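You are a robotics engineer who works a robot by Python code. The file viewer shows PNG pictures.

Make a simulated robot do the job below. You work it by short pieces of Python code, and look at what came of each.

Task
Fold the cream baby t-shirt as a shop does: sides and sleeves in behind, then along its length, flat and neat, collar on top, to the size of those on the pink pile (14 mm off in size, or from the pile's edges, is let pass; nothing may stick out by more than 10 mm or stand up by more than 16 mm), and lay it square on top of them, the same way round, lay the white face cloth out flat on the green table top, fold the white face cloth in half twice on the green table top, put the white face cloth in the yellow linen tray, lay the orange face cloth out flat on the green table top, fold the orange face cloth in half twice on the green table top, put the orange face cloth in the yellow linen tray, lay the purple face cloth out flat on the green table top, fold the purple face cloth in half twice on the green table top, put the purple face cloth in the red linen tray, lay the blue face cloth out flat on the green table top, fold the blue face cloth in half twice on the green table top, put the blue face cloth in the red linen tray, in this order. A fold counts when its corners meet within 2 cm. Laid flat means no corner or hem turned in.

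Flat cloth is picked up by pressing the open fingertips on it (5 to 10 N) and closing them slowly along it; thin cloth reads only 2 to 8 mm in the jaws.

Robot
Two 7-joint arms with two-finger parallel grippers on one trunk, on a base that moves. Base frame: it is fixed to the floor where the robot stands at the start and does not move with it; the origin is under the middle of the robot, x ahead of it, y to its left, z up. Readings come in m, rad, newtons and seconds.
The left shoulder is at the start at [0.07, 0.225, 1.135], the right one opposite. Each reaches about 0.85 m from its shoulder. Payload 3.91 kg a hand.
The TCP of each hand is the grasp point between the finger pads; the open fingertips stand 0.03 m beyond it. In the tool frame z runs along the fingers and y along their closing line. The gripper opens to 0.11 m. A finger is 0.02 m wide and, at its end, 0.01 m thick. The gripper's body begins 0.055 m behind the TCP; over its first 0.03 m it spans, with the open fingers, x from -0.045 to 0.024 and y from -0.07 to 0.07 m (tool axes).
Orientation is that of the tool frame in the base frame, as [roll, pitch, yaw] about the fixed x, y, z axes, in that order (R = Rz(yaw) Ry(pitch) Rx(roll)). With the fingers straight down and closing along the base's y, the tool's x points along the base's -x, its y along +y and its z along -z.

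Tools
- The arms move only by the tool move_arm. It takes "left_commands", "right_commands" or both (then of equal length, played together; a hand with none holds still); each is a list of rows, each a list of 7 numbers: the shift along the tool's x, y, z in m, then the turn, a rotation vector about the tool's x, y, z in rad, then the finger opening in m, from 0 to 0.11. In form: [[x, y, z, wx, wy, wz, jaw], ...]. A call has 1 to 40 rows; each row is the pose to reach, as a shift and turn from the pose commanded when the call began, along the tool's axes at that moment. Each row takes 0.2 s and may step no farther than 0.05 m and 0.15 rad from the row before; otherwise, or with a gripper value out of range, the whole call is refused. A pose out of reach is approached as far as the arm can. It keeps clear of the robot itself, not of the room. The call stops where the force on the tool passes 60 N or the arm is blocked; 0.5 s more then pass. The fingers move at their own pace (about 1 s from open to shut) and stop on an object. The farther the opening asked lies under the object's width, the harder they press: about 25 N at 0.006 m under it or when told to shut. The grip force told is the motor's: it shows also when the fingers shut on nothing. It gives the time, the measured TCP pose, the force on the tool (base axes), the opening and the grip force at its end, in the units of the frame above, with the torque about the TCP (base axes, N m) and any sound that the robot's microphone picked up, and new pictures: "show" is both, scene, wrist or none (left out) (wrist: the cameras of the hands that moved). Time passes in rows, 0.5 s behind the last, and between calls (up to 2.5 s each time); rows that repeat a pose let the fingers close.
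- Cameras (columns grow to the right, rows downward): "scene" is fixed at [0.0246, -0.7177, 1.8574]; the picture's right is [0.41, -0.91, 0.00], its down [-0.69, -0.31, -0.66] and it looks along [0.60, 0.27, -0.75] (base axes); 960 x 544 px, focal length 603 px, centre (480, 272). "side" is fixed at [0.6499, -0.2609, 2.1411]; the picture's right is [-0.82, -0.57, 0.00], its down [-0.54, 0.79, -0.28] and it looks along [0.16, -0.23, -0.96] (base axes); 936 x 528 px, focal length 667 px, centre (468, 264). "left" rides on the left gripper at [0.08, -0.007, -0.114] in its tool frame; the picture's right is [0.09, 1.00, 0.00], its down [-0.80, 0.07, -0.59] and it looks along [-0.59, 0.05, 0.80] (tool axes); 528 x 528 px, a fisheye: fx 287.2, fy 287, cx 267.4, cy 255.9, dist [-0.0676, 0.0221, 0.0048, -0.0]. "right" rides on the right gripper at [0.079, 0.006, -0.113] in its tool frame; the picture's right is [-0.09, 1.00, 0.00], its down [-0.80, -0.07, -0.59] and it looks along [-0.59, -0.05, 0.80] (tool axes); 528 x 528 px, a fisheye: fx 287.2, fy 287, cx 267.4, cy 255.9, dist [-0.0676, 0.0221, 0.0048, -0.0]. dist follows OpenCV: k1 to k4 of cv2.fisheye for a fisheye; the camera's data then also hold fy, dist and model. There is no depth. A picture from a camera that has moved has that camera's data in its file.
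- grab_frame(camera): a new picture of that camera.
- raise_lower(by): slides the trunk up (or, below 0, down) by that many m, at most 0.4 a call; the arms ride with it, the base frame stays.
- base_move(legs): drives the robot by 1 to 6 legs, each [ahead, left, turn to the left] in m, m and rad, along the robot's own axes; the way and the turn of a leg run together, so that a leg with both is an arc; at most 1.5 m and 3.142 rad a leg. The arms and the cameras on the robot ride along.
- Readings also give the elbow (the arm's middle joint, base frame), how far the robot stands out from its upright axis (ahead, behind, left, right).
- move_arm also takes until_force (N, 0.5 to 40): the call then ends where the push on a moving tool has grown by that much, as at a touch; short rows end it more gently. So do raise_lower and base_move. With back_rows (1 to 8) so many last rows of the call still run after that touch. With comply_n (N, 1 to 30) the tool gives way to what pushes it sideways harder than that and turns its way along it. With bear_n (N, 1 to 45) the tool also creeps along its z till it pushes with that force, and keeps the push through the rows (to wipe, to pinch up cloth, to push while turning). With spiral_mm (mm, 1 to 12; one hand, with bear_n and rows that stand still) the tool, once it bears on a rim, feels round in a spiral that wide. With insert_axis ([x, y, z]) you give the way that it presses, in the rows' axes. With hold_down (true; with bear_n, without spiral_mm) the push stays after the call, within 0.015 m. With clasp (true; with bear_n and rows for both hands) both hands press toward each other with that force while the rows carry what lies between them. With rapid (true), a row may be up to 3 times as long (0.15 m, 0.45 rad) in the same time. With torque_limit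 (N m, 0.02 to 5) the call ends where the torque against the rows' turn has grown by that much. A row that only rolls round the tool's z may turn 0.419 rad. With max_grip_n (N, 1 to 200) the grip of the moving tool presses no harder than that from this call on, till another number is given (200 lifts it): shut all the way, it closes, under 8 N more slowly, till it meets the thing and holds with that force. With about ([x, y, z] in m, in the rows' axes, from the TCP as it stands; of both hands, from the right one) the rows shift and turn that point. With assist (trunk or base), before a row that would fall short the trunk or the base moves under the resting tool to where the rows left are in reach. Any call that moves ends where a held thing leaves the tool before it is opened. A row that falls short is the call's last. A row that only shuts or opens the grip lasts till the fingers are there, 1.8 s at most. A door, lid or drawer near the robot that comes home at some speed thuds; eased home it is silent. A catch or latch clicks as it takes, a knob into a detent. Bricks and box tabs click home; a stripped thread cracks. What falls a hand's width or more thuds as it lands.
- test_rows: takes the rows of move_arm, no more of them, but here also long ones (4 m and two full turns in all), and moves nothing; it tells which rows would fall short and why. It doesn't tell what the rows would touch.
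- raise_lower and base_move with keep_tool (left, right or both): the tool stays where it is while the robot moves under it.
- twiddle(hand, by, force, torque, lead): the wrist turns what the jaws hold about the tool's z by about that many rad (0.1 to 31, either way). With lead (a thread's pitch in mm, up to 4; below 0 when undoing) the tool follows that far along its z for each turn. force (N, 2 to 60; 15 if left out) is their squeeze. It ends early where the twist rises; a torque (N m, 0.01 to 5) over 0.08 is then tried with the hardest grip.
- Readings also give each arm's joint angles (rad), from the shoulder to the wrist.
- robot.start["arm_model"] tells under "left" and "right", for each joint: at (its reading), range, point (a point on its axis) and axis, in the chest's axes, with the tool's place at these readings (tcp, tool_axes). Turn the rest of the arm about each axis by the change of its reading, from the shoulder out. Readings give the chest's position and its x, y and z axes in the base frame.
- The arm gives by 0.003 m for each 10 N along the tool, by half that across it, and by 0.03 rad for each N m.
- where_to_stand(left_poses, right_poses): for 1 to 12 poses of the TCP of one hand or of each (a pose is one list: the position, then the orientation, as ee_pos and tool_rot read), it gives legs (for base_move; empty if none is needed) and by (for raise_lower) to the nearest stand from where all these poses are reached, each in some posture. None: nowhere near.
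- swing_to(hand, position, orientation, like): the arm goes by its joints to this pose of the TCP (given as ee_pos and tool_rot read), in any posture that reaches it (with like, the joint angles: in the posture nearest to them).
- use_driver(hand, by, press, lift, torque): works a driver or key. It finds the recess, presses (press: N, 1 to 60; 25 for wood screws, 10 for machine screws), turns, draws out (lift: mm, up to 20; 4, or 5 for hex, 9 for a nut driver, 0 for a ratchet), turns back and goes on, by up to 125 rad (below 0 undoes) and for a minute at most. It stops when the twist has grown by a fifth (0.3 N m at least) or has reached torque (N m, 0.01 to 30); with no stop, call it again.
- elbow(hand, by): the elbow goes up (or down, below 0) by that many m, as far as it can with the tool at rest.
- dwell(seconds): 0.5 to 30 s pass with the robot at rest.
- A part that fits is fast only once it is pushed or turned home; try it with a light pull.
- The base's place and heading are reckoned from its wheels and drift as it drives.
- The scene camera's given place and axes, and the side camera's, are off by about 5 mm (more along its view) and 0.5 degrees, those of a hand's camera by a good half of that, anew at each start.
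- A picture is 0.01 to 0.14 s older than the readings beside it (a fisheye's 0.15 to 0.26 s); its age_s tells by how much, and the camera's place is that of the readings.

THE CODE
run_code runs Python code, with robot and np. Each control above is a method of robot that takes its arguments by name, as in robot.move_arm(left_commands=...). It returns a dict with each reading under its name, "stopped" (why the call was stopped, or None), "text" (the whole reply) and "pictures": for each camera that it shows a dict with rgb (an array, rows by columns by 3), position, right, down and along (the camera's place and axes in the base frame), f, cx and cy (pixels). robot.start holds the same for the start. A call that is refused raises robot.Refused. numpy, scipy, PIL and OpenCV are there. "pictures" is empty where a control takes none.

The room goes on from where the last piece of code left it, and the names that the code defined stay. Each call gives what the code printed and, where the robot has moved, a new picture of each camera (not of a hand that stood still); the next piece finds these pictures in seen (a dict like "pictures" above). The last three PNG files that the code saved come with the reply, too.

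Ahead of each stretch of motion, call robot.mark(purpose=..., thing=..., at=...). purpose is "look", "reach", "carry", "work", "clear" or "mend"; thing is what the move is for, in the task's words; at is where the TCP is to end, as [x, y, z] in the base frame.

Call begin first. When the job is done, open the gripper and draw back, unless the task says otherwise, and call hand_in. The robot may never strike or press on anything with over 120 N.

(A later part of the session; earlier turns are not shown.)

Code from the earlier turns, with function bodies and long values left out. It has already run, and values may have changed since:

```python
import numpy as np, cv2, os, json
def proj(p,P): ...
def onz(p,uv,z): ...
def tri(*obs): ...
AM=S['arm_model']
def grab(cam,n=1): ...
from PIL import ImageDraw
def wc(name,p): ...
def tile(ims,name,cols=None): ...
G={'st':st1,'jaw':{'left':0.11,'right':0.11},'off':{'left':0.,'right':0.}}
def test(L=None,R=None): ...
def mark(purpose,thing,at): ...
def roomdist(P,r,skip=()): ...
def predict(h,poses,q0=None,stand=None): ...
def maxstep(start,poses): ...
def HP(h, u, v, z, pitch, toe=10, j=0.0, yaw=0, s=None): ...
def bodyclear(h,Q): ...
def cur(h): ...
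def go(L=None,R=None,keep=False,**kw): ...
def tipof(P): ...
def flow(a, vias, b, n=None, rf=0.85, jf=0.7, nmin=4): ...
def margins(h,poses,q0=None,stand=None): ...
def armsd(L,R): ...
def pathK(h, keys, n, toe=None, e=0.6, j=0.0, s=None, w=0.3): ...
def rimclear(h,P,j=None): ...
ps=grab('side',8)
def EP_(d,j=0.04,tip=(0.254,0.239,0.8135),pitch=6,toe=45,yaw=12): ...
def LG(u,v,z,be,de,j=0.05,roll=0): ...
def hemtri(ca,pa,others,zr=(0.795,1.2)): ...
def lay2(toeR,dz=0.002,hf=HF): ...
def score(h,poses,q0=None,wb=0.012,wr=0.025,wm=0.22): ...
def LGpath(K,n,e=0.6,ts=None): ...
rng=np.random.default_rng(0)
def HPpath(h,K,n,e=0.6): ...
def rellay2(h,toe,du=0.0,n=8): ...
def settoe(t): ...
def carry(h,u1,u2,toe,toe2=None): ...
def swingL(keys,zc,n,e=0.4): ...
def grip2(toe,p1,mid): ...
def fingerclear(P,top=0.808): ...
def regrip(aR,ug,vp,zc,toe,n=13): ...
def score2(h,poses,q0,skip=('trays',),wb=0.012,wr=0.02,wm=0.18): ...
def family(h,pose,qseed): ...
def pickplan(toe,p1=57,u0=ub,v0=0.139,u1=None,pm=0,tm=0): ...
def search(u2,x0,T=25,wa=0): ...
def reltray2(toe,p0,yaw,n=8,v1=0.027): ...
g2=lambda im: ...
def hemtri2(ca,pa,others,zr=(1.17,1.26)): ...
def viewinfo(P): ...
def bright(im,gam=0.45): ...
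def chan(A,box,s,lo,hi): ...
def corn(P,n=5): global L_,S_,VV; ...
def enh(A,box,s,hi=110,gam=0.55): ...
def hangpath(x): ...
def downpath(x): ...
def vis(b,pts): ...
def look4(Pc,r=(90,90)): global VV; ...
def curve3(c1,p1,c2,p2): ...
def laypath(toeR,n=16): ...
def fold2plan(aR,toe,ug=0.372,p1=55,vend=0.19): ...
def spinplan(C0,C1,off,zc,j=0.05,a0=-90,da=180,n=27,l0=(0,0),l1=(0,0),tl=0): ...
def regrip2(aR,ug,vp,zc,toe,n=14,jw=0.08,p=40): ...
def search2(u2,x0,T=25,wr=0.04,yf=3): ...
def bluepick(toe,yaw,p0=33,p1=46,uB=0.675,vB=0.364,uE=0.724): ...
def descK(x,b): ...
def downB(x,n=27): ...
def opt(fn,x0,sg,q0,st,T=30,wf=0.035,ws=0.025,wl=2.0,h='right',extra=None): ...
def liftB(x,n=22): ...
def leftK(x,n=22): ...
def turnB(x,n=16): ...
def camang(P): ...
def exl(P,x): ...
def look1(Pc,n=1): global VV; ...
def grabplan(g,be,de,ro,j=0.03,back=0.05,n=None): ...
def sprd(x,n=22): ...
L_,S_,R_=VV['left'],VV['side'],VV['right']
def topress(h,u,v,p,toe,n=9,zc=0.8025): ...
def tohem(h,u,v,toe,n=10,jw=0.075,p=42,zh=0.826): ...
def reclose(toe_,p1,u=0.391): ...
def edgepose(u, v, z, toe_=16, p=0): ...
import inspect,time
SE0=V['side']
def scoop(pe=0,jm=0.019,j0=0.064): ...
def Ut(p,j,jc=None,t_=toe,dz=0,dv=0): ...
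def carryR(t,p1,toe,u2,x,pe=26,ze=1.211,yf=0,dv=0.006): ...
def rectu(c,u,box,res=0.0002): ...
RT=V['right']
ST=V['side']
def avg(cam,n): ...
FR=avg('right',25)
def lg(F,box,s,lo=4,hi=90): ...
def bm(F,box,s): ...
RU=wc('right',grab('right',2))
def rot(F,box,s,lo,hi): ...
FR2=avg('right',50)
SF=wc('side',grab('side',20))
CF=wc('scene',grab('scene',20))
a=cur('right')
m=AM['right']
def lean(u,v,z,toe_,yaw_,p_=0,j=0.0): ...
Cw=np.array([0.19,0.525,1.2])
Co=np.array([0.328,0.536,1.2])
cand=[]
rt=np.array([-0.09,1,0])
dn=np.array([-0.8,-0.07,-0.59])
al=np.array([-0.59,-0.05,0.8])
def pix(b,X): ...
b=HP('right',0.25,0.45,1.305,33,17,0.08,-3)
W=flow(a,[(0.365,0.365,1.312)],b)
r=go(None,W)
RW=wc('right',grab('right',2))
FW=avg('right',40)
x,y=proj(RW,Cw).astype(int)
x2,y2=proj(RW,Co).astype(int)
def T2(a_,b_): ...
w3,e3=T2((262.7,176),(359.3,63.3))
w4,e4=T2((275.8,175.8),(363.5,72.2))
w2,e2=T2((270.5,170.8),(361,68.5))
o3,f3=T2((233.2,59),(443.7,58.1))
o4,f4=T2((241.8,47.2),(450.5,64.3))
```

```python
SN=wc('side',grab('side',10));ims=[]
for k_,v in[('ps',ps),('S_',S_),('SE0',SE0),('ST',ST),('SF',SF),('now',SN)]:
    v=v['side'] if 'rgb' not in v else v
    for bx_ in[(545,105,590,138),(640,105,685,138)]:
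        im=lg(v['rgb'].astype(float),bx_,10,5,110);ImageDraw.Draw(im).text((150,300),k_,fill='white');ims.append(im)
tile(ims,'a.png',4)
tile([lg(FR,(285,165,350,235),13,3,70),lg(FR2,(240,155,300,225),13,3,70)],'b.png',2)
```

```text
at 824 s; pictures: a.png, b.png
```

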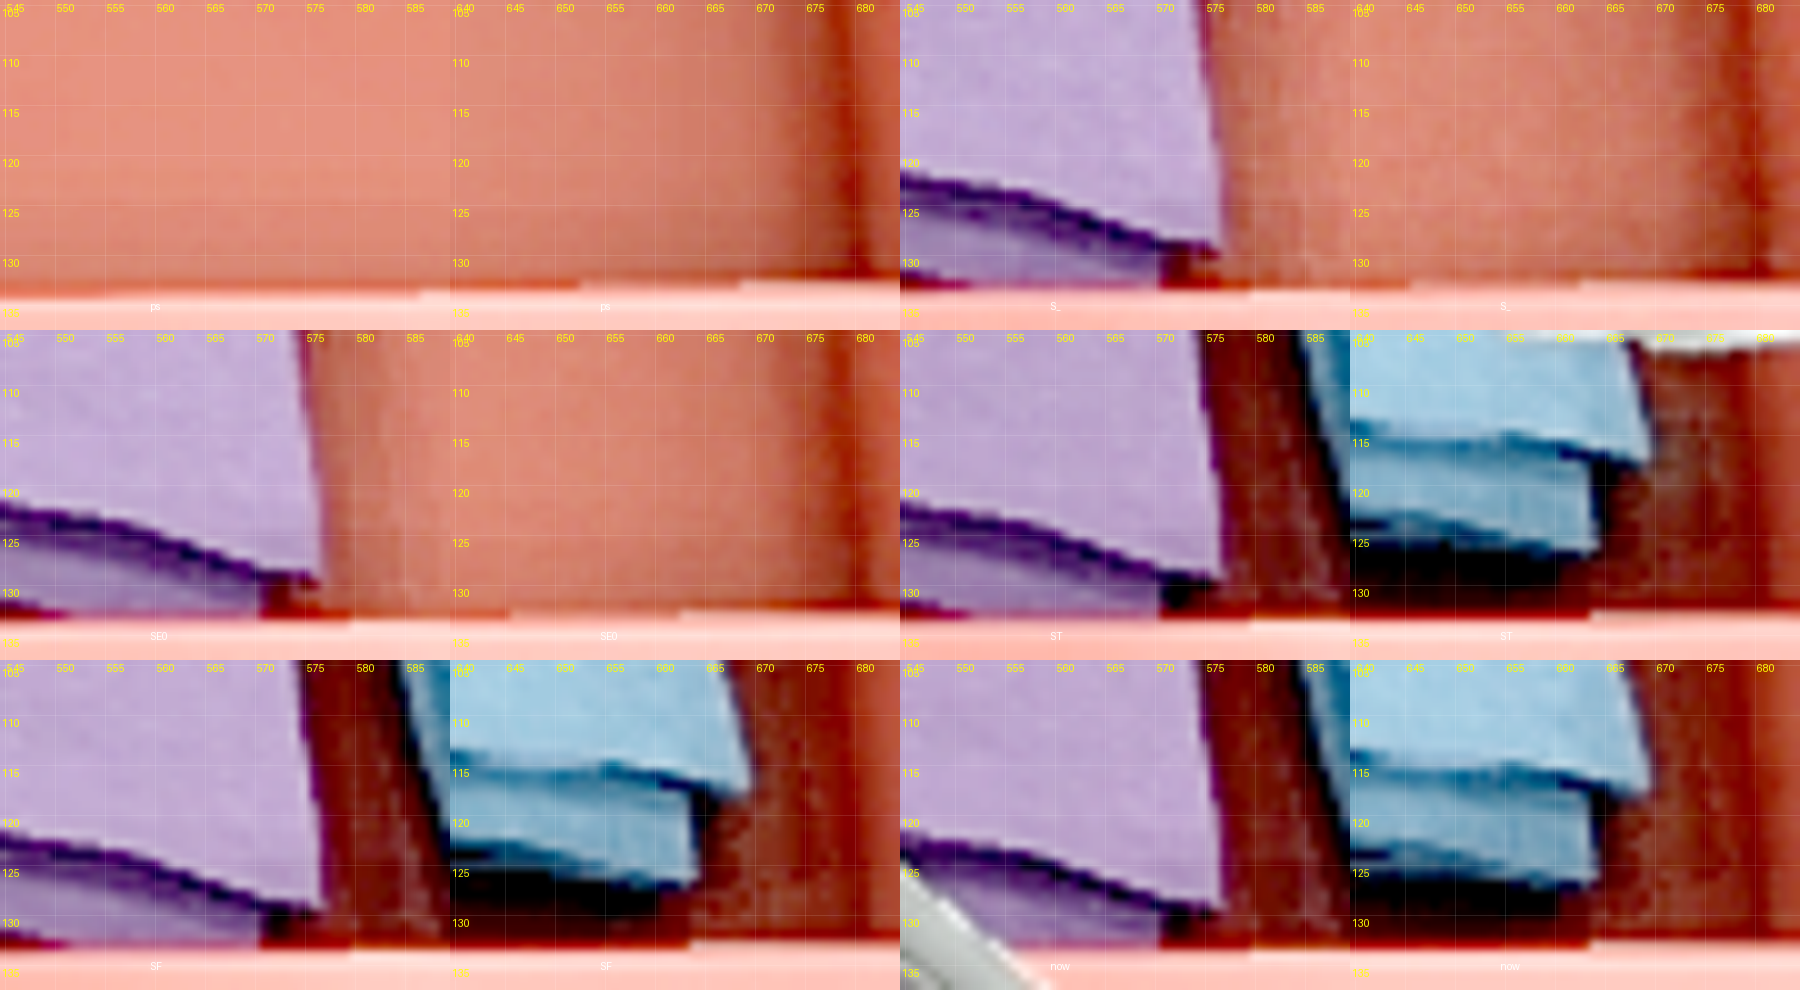

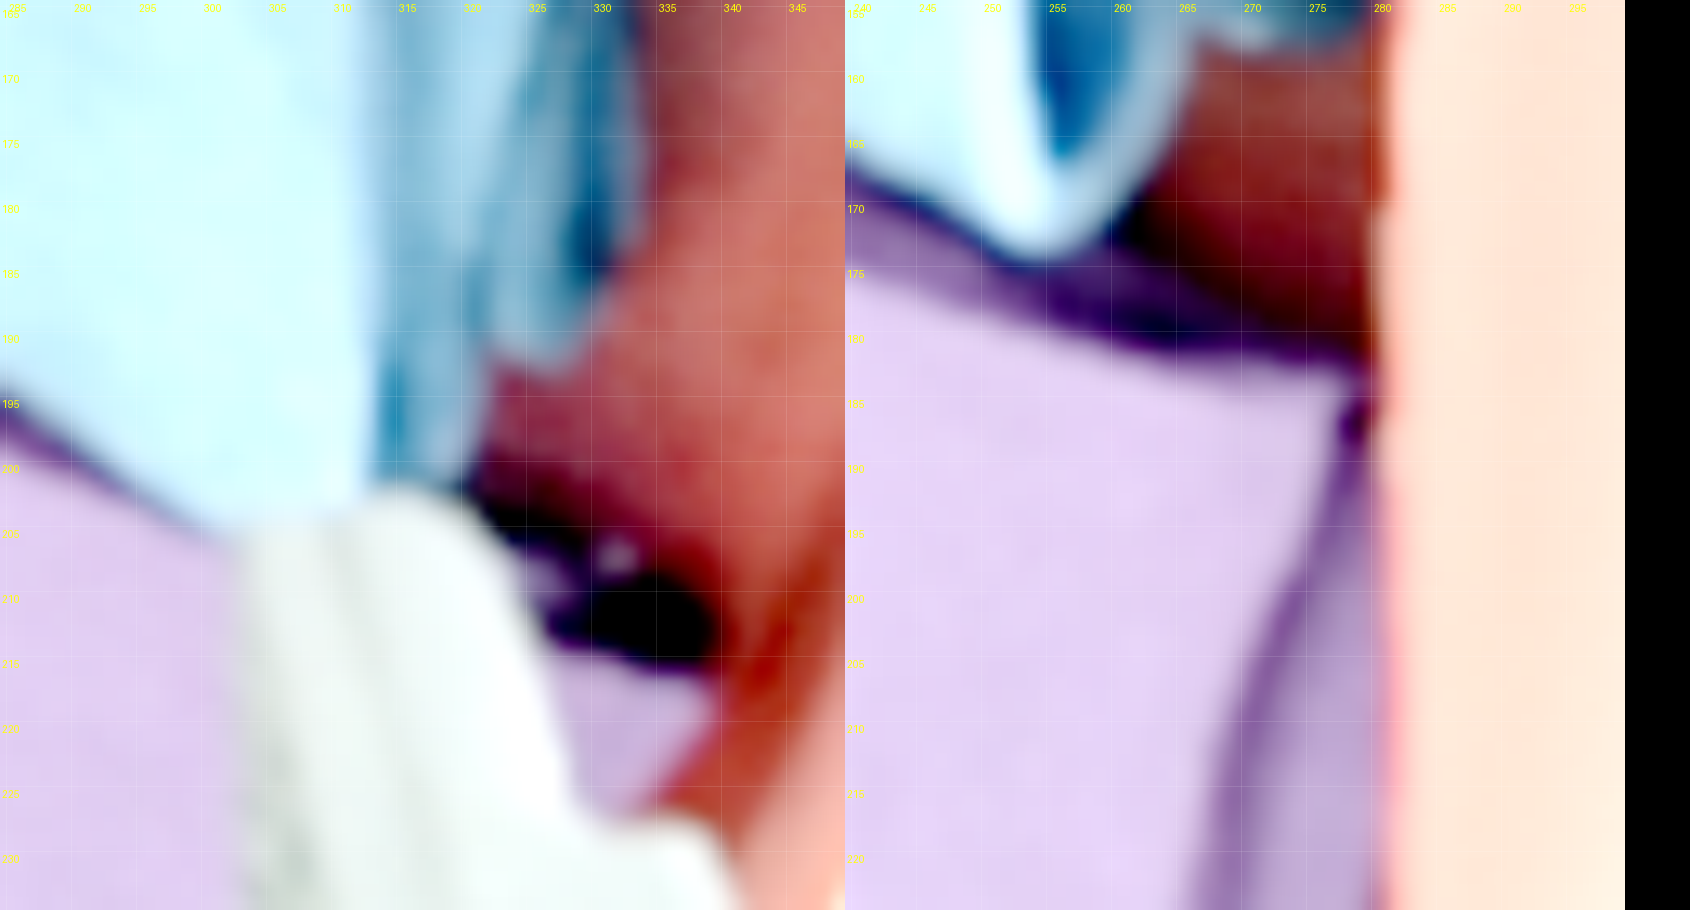

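```python
p4,e=tri((RT,(328.5,210)),(RU,(279,184)),(ST,(576.5,129)));print('p4',p4,np.round(e,4))
for z in(1.192,1.196,1.2):
    print(z,'L3',np.round(onz(RT,(339.7,217.3),z),4),'side hem',np.round(onz(ST,(570.3,132),z),4),'L4 R',np.round(onz(RT,(328.5,210),z+0.005),4),'side',np.round(onz(ST,(576.5,129),z+0.005),4),'L12',np.round(onz(RT,(333,207),z-0.008),4))
print(cur('left'),G['st']['left_joint angles'],AM['left']['lo'],AM['left']['hi'])
```

```text
p4 [0.5282 0.4169 1.2025] [0.0003 0.0004 0.0002]
1.192 L3 [0.5079 0.4032 1.192 ] side hem [0.5203 0.4174 1.192 ] L4 R [0.5205 0.4173 1.197 ] side [0.5293 0.4199 1.197 ] L12 [0.5104 0.414  1.184 ]
1.196 L3 [0.5138 0.4034 1.196 ] side hem [0.5196 0.4153 1.196 ] L4 R [0.5263 0.4172 1.201 ] side [0.5286 0.4179 1.201 ] L12 [0.516 0.414 1.188]
1.2 L3 [0.5197 0.4036 1.2   ] side hem [0.5189 0.4133 1.2   ] L4 R [0.5321 0.417  1.205 ] side [0.5278 0.4158 1.205 ] L12 [0.5216 0.4139 1.192 ]
(array([0.1512, 0.0677, 1.013 ]), array([[-0.9999, -0.0017, -0.011 ],
       [-0.0086,  0.7435,  0.6687],
       [ 0.007 ,  0.6688, -0.7434]]), 0.04) [-0.66, -0.091, 0.145, 2.389, -0.463, -0.969, -1.457] [-1.1519 -0.4014 -2.5656  0.0349 -1.4661 -2.0071 -3.002 ] [2.9671 2.5656 2.5656 2.5133 1.4661 2.0071 3.002 ]
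at 824 s; pictures: none, as the robot has not moved
```

```python
aL=cur('left');qL=np.array(G['st']['left_joint angles']);tL=tipof(aL);mL=AM['left']
def lowpose(u,v,z,p_,toe_,yaw_=0):
    # closed left fingers; lowest tip edge's middle at u,v,z
    R=HP('left',0,0,0,p_,toe_,0,yaw_)[1];e=R@np.array([0,-0.006,0.03]);return(np.array([u,v,z+0.01*abs(R[2,0])])-e,R,0.0)
PS,TS,YS=33,8,0
def upL(x):
    K=[(*tL,42,-1,0),(x[0],x[1],1.10,x[2],x[3],x[4]),(x[5],x[6],1.27,x[7],x[8],x[9]),((x[5]+0.16)/2,0.40,1.315,(x[7]+PS)/2+3,(x[8]+TS)/2,x[9]/2),(0.166,0.48,1.275,PS+2,TS,YS),(0.172,0.494,1.238,PS,TS,YS)]
    return pathK('left',K,20,e=0.5)
Pr=predict('right',[cur('right')])
def dR(P,r):return (np.linalg.norm(P[:,:,None]-Pr[1][0][None,None],axis=-1)-r[None,:,None]-Pr[2][None,None]).min((1,2))
x0=np.array([0.152,0.20,49,0,0,0.152,0.295,53,4,0.]);sg=np.array([.02,.025,6,6,8,.02,.015,6,6,8]);best=None;t_=time.time()
for it in range(600):
    x=x0.copy() if it==0 else (best[1] if it>30 else x0)+sg*rng.normal(size=10)*(0.35 if it>30 else 1)
    PP=upL(x);Q,P,r_,e=predict('left',PP,qL);d=roomdist(P,r_)
    sc=30*max(0,0.17-np.minimum(Q-mL['lo'],mL['hi']-Q).min())+200*max(0,0.015-bodyclear('left',Q).min())+200*max(0,0.05-min(d['wall'].min(),d['handle'].min()))+200*max(0,0.035-d['shelf'].min())+200*max(0,0.025-d['trays'][:-5].min())+200*max(0,0.02-dR(P,r_).min())+500*e+0.15*np.abs(np.diff(np.vstack([qL,Q]),axis=0)).sum()+0.02*(((x-x0)/sg)**2).sum()+5*max(0,maxstep(aL,PP)-1)
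    if best is None or sc<best[0]:best=(sc,x.copy(),PP)
    if time.time()-t_>35:break
UP=best[2];print(it,best[0],np.round(best[1],3),maxstep(aL,UP))
ST0=[lowpose(0.174,0.490,z,PS,TS,YS) for z in(1.215,1.204,1.199)];SK=[lowpose(0.174-0.0048*s,0.490+0.011*s,1.199,PS,TS,YS) for s in(.33,.66,1)]
al=UP+ST0+SK;print(margins('left',al));Q,P,r_,e=predict('left',al,qL);d=roomdist(P,r_)
print('wall',np.round(d['wall'].min(1),3));print('handle',np.round(d['handle'].min(1),3));print('right',np.round(dR(P,r_),3));print('body',np.round(bodyclear('left',Q),3));print('rim',rimclear('left',al[-12:],0.0));print(np.round(Q[::3],2))
```

```text
274 1.2980091711882509 [ 0.151  0.269 42.672 -7.072 -8.484  0.151  0.291 57.423 -0.602  6.215] 0.9960165128285413
mar 0.17@0 j3 body 0.015@7 err 0.000 shelf 0.019 trays -0.020 q [ 1.2  -0.17  0.13  0.71 -0.16 -1.36 -1.6 ]
wall [0.065 0.065 0.065 0.066 0.066 0.066 0.067 0.067 0.07  0.075 0.08  0.078 0.073 0.068 0.064 0.059 0.057 0.058 0.061 0.064 0.066 0.066 0.066 0.064 0.063 0.061]
handle [0.105 0.107 0.117 0.119 0.107 0.103 0.104 0.108 0.101 0.085 0.074 0.088 0.117 0.153 0.185 0.215 0.239 0.252 0.256 0.254 0.248 0.244 0.242 0.245 0.248 0.252]
right [0.329 0.32  0.293 0.264 0.234 0.205 0.178 0.155 0.132 0.115 0.105 0.096 0.074 0.052 0.042 0.039 0.041 0.046 0.042 0.035 0.032 0.033 0.035 0.036 0.037 0.039]
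body [0.02  0.025 0.028 0.029 0.028 0.025 0.02  0.015 0.019 0.033 0.038 0.033 0.024 0.021 0.022 0.024 0.025 0.026 0.027 0.027 0.027 0.027 0.027 0.027 0.027 0.028]
rim [0.069 0.071 0.075 0.062 0.045 0.028 0.009 0.001 0.    0.    0.003 0.006]
[[-0.57 -0.06  0.09  2.34 -0.39 -1.03 -1.51]
 [-0.22 -0.04  0.02  2.18 -0.35 -1.22 -1.53]
 [ 0.09 -0.07 -0.01  2.05 -0.34 -1.4  -1.53]
 [ 0.27 -0.02 -0.09  2.15 -0.24 -1.51 -1.38]
 [ 0.56 -0.11 -0.06  2.01 -0.22 -1.62 -1.41]
 [ 0.99 -0.21  0.1   1.37 -0.21 -1.63 -1.54]
 [ 1.21 -0.19  0.15  0.86 -0.17 -1.5  -1.58]
 [ 1.15 -0.19  0.13  0.82 -0.17 -1.42 -1.58]
 [ 1.18 -0.18  0.13  0.75 -0.16 -1.38 -1.59]]
at 824 s; pictures: none, as the robot has not moved
```

```python
xb=best[1]
for PS in(22,24,26):
    UP=upL(xb);ST0=[lowpose(0.174,0.490,z,PS,TS,YS) for z in(1.215,1.204,1.199)];SK=[lowpose(0.174-0.0048*s,0.490+0.011*s,1.199,PS,TS,YS) for s in(.33,.66,1)]
    al=UP+ST0+SK;Q,P,r_,e=predict('left',al,qL)
    print(PS,round(maxstep(aL,al),2),margins('left',al),'right',dR(P,r_).min().round(3),rimclear('left',al[-10:],0.0))
print(np.round([tipof(x) for x in UP],3))
```

```text
22 1.04 mar 0.09@25 j3 body 0.015@7 err 0.008 shelf 0.020 trays -0.020 q [ 1.55 -0.14  0.17  0.12 -0.   -1.3  -1.7 ] right 0.033 [0.079 0.081 0.065 0.047 0.029 0.019 0.014 0.017 0.02  0.023]
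24 1.03 mar 0.11@25 j3 body 0.015@7 err 0.001 shelf 0.020 trays -0.020 q [ 1.54 -0.14  0.18  0.14 -0.01 -1.28 -1.7 ] right 0.032 [0.078 0.078 0.061 0.044 0.025 0.015 0.011 0.013 0.017 0.02 ]
26 1.02 mar 0.17@0 j3 body 0.015@7 err 0.000 shelf 0.020 trays -0.020 q [ 1.41 -0.15  0.14  0.37 -0.11 -1.35 -1.61] right 0.032 [0.077 0.074 0.058 0.04  0.022 0.011 0.007 0.01  0.014 0.017]
[[0.151 0.11  0.996]
 [0.151 0.137 1.004]
 [0.151 0.167 1.014]
 [0.151 0.197 1.029]
 [0.151 0.226 1.047]
 [0.151 0.25  1.068]
 [0.151 0.266 1.092]
 [0.151 0.274 1.122]
 [0.151 0.278 1.164]
 [0.151 0.281 1.211]
 [0.151 0.286 1.251]
 [0.151 0.295 1.277]
 [0.152 0.326 1.296]
 [0.154 0.367 1.31 ]
 [0.156 0.403 1.315]
 [0.159 0.435 1.307]
 [0.162 0.462 1.291]
 [0.166 0.48  1.275]
 [0.169 0.489 1.257]
 [0.172 0.494 1.238]]
at 824 s; pictures: none, as the robot has not moved
```

```python
PS,TS=26,4
UP=upL(xb);ST0=[lowpose(0.174,0.492,z,PS,TS,YS) for z in(1.215,1.204,1.199)];SK=[lowpose(0.174-0.0048*s,0.492+0.011*s,1.199,PS,TS,YS) for s in(.33,.66,1)]
al=UP+ST0+SK;Q,P,r_,e=predict('left',al,qL)
print(round(maxstep(aL,al),2),margins('left',al),'right',dR(P,r_).min().round(3),rimclear('left',al[-10:],0.0))
tt=test(al,None);print(tt)
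if dR(P,r_).min()>0.02 and maxstep(aL,al)<=1.06 and 'every row' in str(tt):
    mark('mend','white face cloth',UP[-1][0])
    r=go(UP,None);print(r['stopped'])
    LW=wc('left',grab('left',2));FL=avg('left',30);x,y=proj(LW,Cw).astype(int);x2,y2=proj(LW,(0.328,0.53,1.205)).astype(int);print(x,y,x2,y2)
    tile([lg(FL,(x-40,y-40,x+40,y+40),12,10,190),lg(FL,(x2-40,y2-40,x2+40,y2+40),12,6,150)],'a.png',2)
```

```text
1.01 mar 0.17@0 j3 body 0.015@7 err 0.000 shelf 0.019 trays -0.020 q [ 1.41 -0.16  0.05  0.36 -0.11 -1.33 -1.56] right 0.024 [0.077 0.076 0.06  0.042 0.023 0.013 0.009 0.012 0.015 0.019]
every row is in reach
  > left joints allow a turn about the tool's z of: [2.094, -1.396]
  > stops so far: 1
L tcp [0.1703 0.4797 1.2673] cam 178 lean [ -3.8 -26.4] jaw 0.0000 gf 19.2 F [-1.4 -0.5 -3.5] q [ 1.31 -0.17  0.06  0.68 -0.2  -1.53 -1.48] elb [0.18 0.05 1.31]
R tcp [0.2579 0.4339 1.3305] cam 7 lean [ 15.5 -32.3] jaw 0.0804 gf 0.1 F [-0.4  1.2  0.3] q [ 2.02 -0.   -1.81  0.83 -1.16  0.12  1.09] elb [0.56 0.11 1.5 ]
None
276 201 268 318
at 829 s; pictures: scene, left, side, a.png
```

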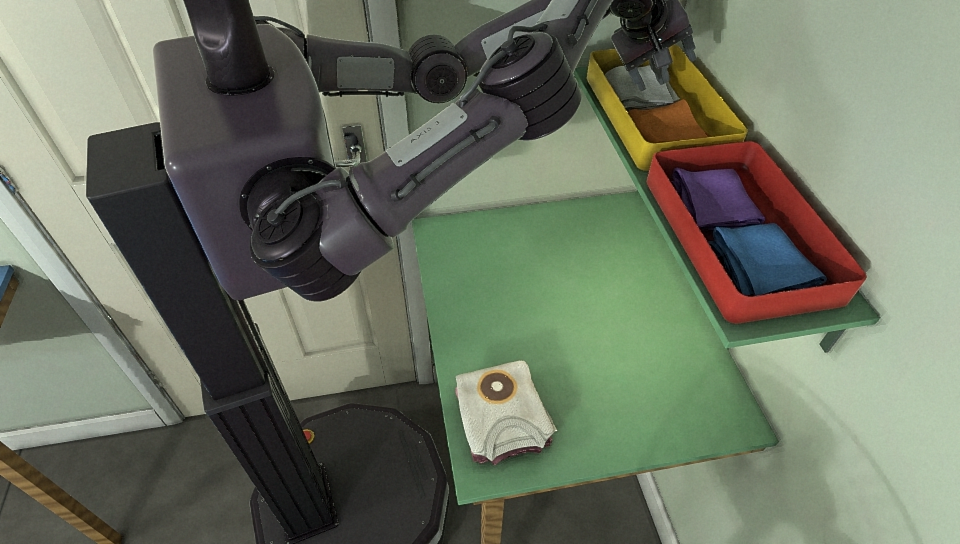

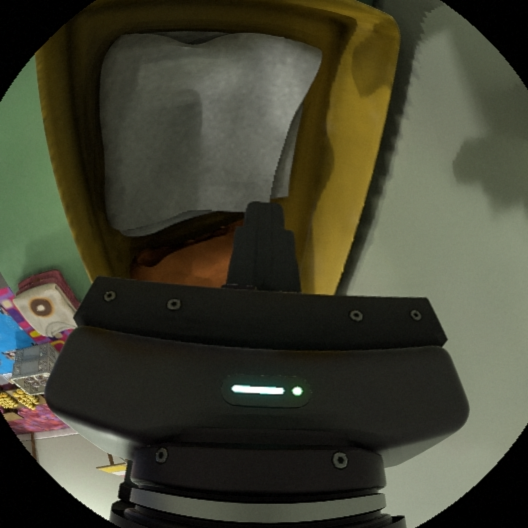

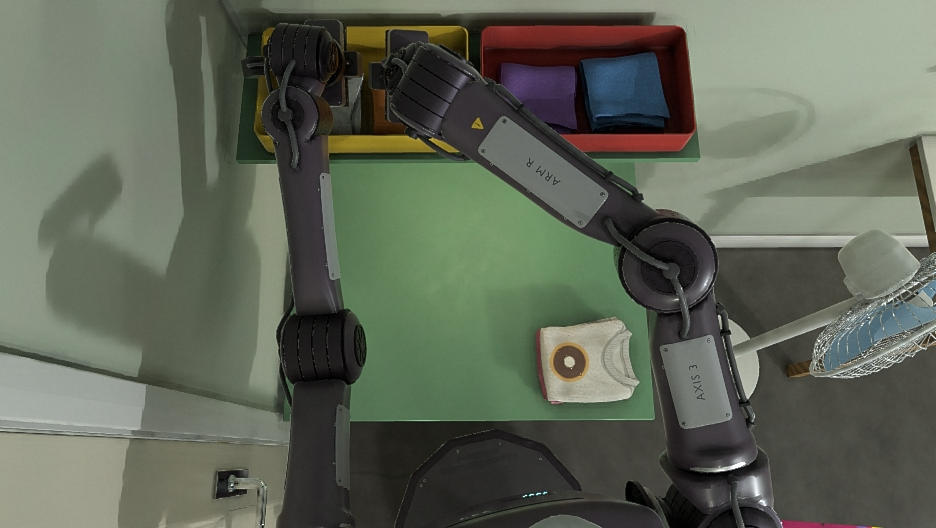

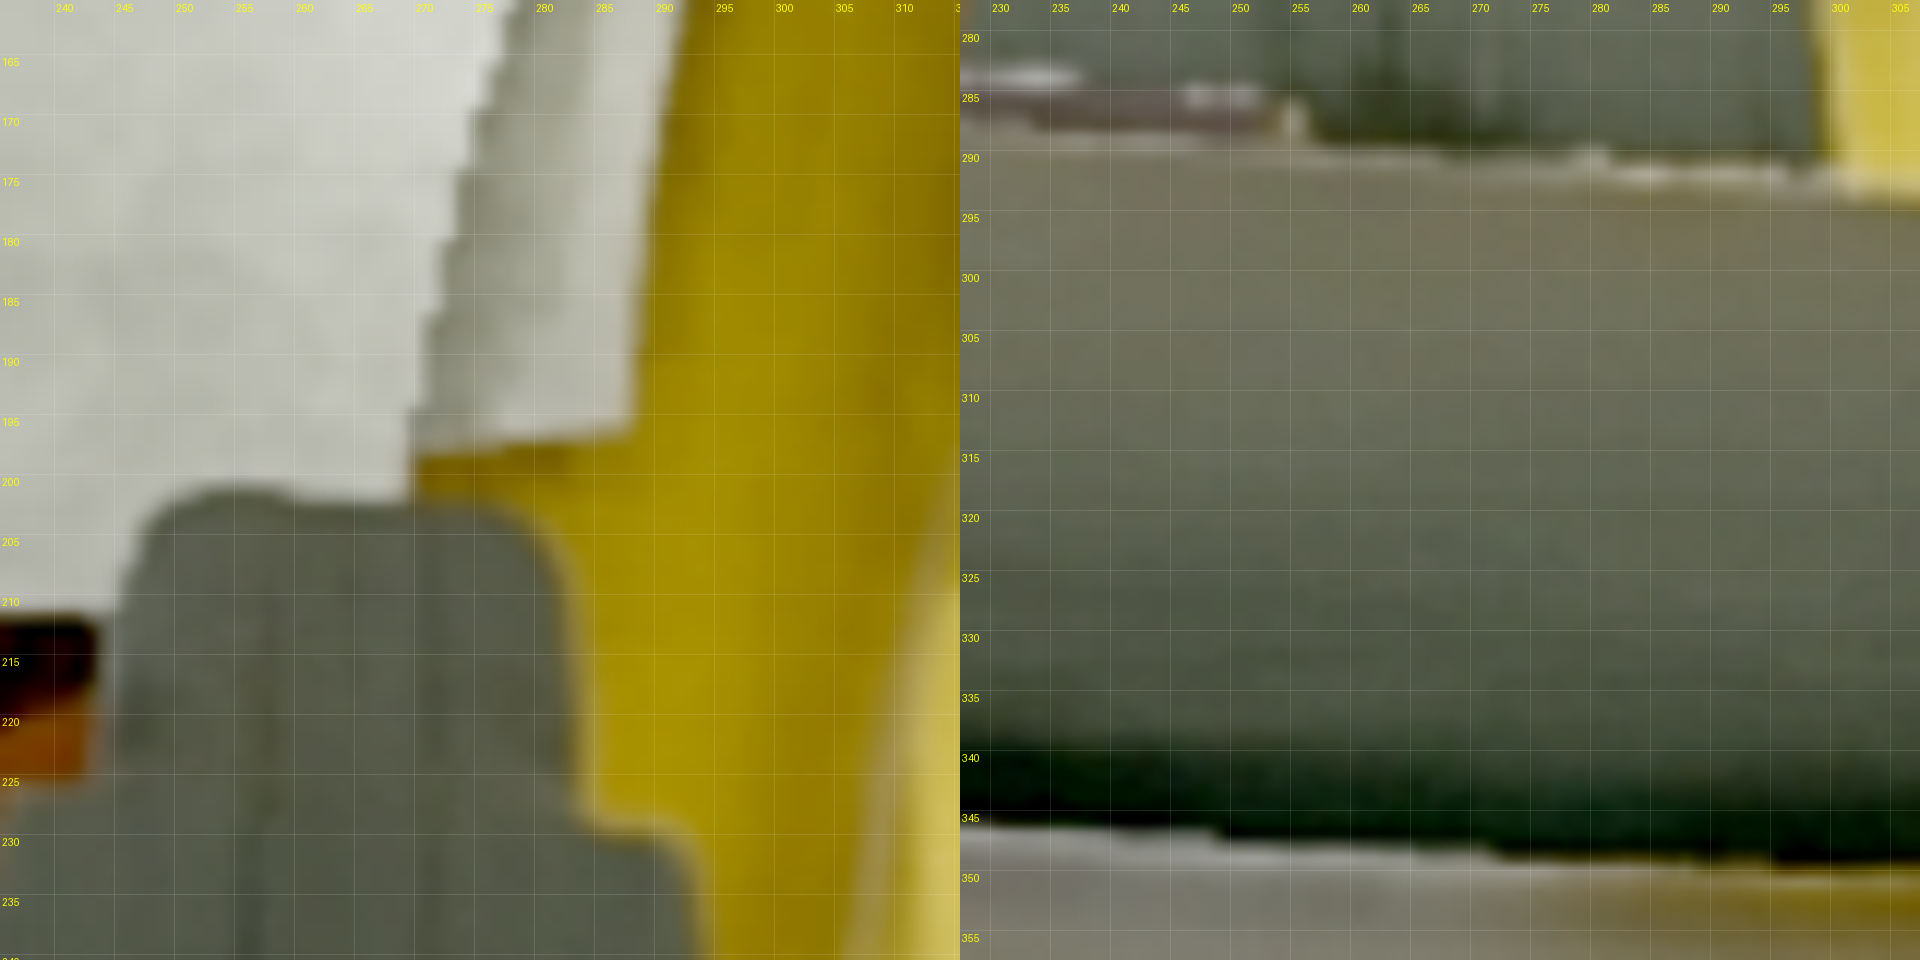

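```python
a3,e=tri((LW,(288.3,196.7)),(RW,(262.7,176)));a4,e_=tri((LW,(268.6,211)),(RW,(275.8,175.8)));print(a3,e[0],a4,e_[0],np.linalg.norm((a3-a4)[:2]))
mark('mend','white face cloth',ST0[-1][0])
r=go(ST0,None,keep=True);print(r['stopped'])
def wlook(name='a.png'):
    global LW2,RW2,FL2,FW2
    LW2=wc('left',grab('left',1));FL2=avg('left',20);RW2=wc('right',grab('right',1));FW2=avg('right',25)
    x,y=proj(LW2,Cw).astype(int);x2,y2=proj(RW2,Cw).astype(int)
    tile([lg(FL2,(x-60,y-60,x+60,y+60),8,10,190),lg(FW2,(x2-25,y2-25,x2+35,y2+35),16,10,190)],name,2)
wlook()
```

```text
[0.1866 0.535  1.2016] 0.0009716160971024334 [0.194  0.5167 1.2048] 0.0002525921374493376 0.019724376410639666
  > left joints allow a turn about the tool's z of: [2.094, -1.571]
  > stops so far: 1
L tcp [0.172  0.4839 1.2304] cam 178 lean [ -3.7 -25.9] jaw 0.0000 gf 19.6 F [-2.4 -0.2 -1.9] q [ 1.27 -0.16  0.04  0.64 -0.2  -1.47 -1.47] elb [0.18 0.05 1.3 ]
R tcp [0.258  0.4333 1.3309] cam 7 lean [ 15.6 -32.3] jaw 0.0804 gf 0.1 F [-1.2 -1.   0. ] q [ 2.02 -0.   -1.81  0.83 -1.16  0.12  1.09] elb [0.56 0.11 1.5 ]
None
at 830 s; pictures: scene, left, side, a.png
```

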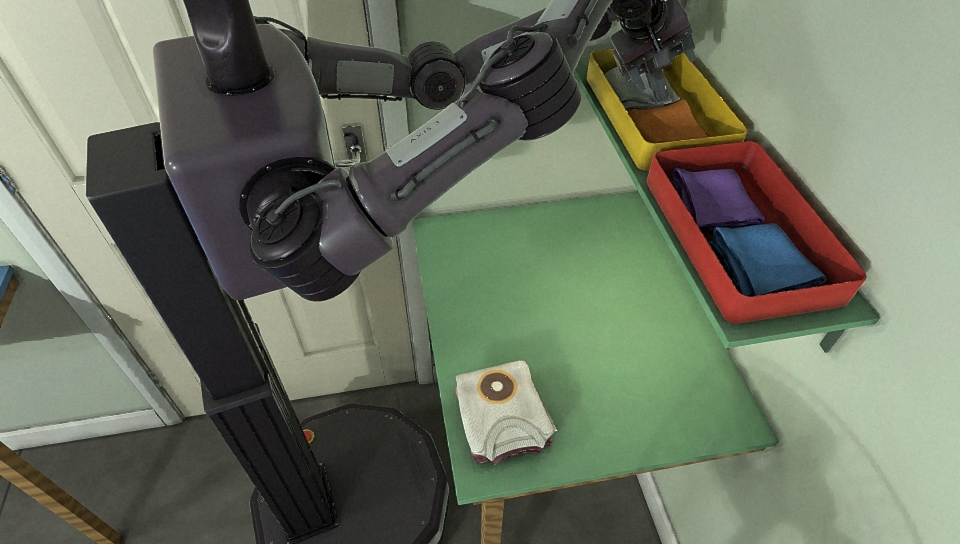

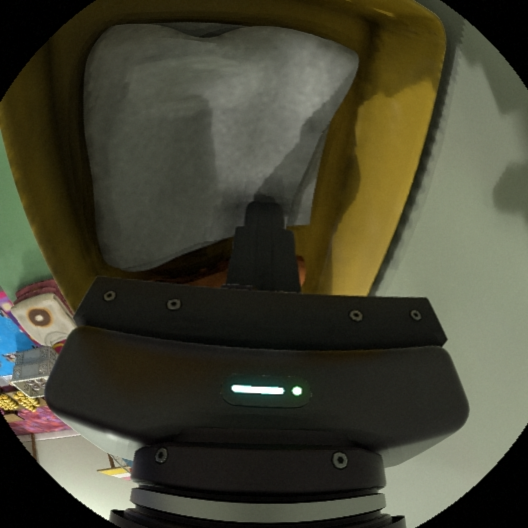

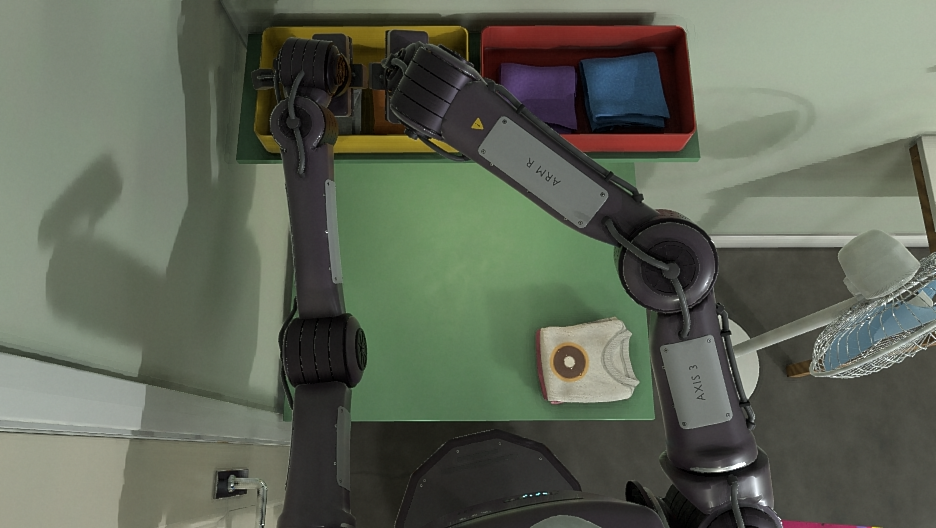

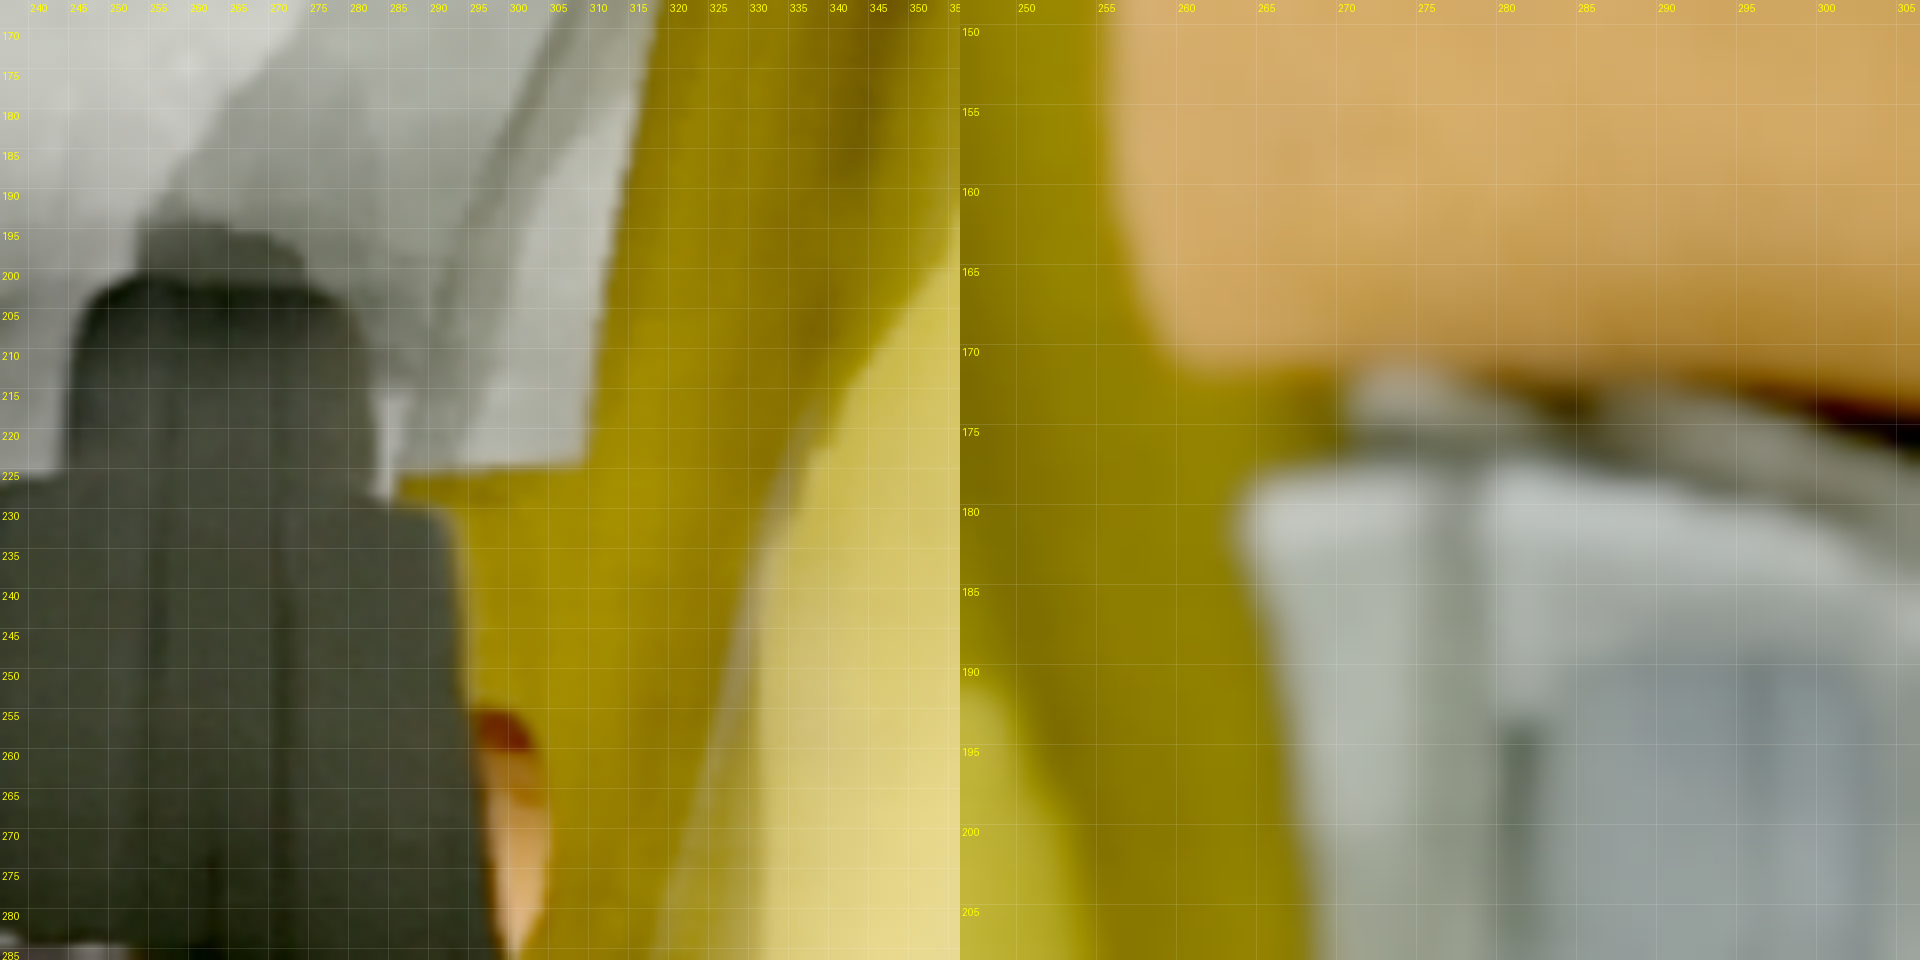

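```python
SK=[lowpose(0.174-0.0048*s,0.492+0.011*s,1.1992,PS,TS,YS) for s in(.2,.48,.78,1)]
mark('mend','white face cloth',SK[-1][0])
r=go(SK,None,keep=True);print(r['stopped']);wlook()
```

```text
> left joints allow a turn about the tool's z of: [1.745, -5.061]
  > stops so far: 1
L tcp [0.1672 0.4952 1.23  ] cam 178 lean [ -3.7 -25.7] jaw 0.0000 gf 19.2 F [-2.3 -3.3 -2. ] q [ 1.37 -0.15  0.04  0.47 -0.18 -1.39 -1.49] elb [0.18 0.06 1.33]
R tcp [0.2581 0.4333 1.3307] cam 7 lean [ 15.6 -32.3] jaw 0.0804 gf 0.1 F [ 0.6 -0.7  0. ] q [ 2.02 -0.   -1.81  0.83 -1.16  0.12  1.09] elb [0.56 0.11 1.5 ]
None
at 831 s; pictures: scene, left, side, a.png
```

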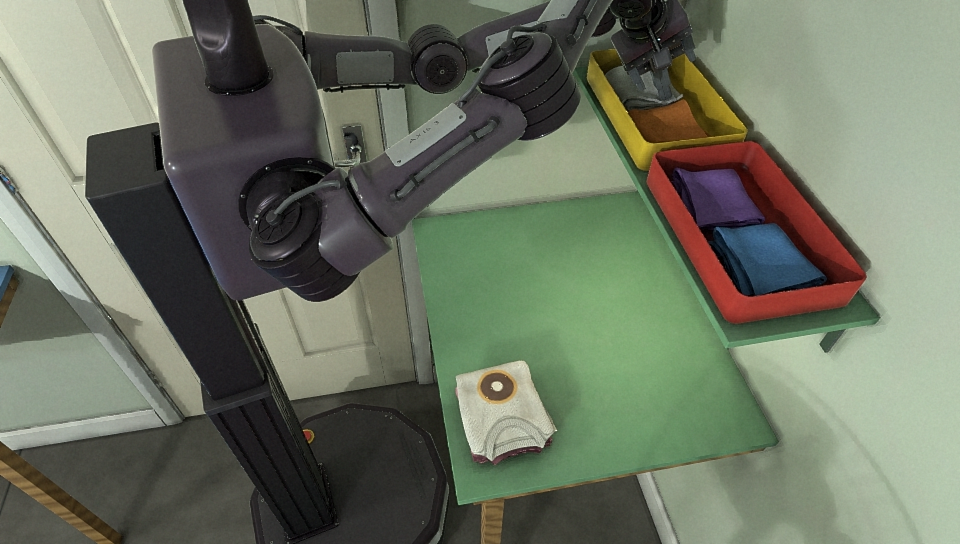

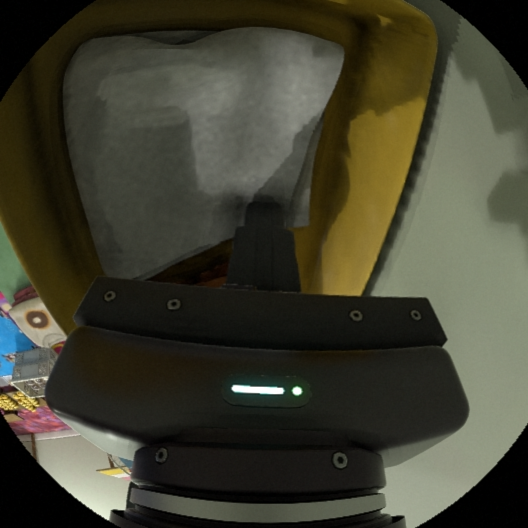

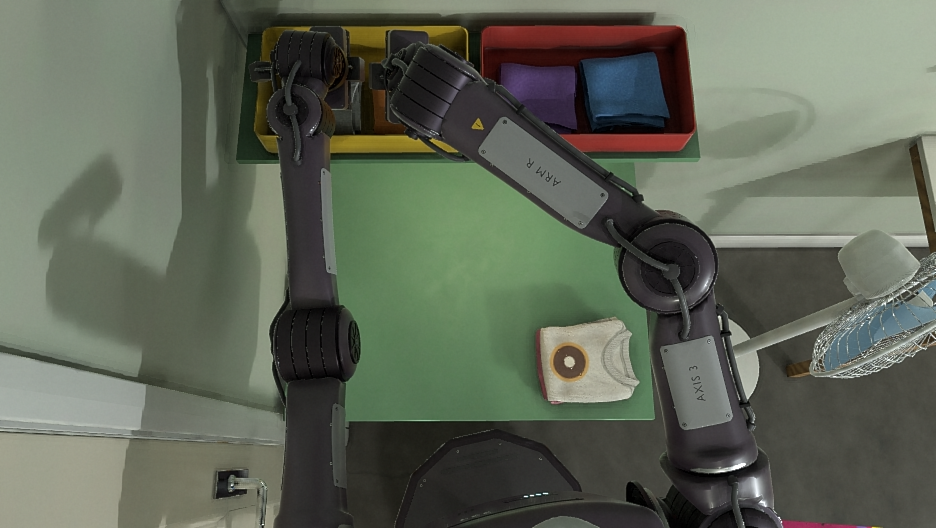

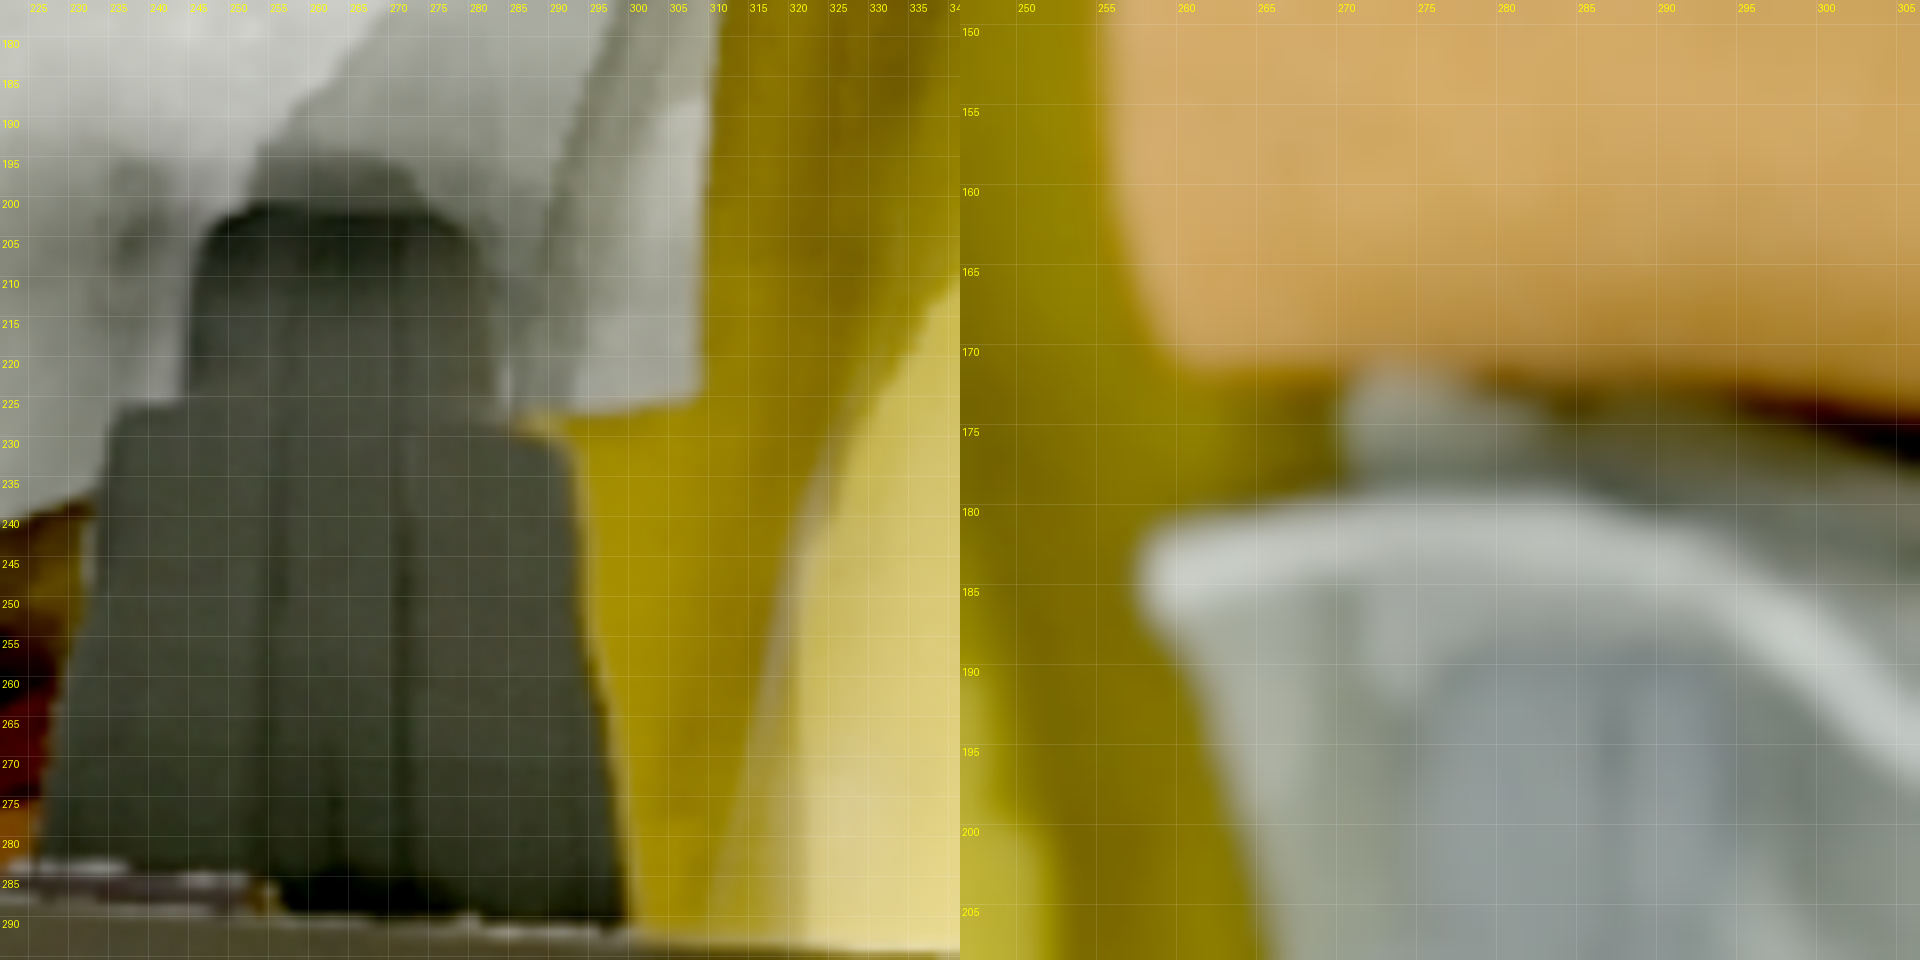

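```python
LF=[lowpose(u,v,z,p_,TS,YS) for u,v,z,p_ in[(0.169,0.5035,1.2015,26),(0.168,0.5065,1.2028,26.5),(0.1665,0.510,1.2035,27),(0.165,0.5135,1.2045,27.5),(0.165,0.517,1.211,28.5),(0.166,0.520,1.222,29.5),(0.167,0.521,1.232,30)]]
print(maxstep(cur('left'),LF),margins('left',LF),rimclear('left',LF,0.0));print(test(LF,None))
print('loop',tri((SF,(350.5,116)),(CF,(633,96))))
mark('mend','white face cloth',LF[-1][0])
r=go(LF,None);print(r['stopped']);wlook()
```

```text
0.24800867315781383 mar 0.21@5 j3 body 0.029@0 err 0.000 shelf 0.022 trays -0.020 q [ 1.52 -0.15  0.07  0.24 -0.12 -1.25 -1.56] [0.02  0.023 0.025 0.028 0.033 0.04  0.046]
every row is in reach
loop (array([0.1803, 0.4354, 1.214 ]), [np.float64(0.001399812742320102), np.float64(0.0013998127423199298)])
  > left joints allow a turn about the tool's z of: [1.571, -4.887]
  > stops so far: 1
L tcp [0.1647 0.5154 1.2622] cam 178 lean [ -4.2 -29.7] jaw 0.0000 gf 19.6 F [-2.7 -1.6 -5. ] q [ 1.55 -0.14  0.07  0.21 -0.13 -1.24 -1.55] elb [0.17 0.06 1.38]
R tcp [0.258  0.434  1.3307] cam 7 lean [ 15.5 -32.3] jaw 0.0804 gf 0.1 F [ 1.4 -0.   0.9] q [ 2.02 -0.   -1.81  0.83 -1.16  0.12  1.09] elb [0.56 0.11 1.5 ]
None
at 833 s; pictures: scene, left, side, a.png
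```

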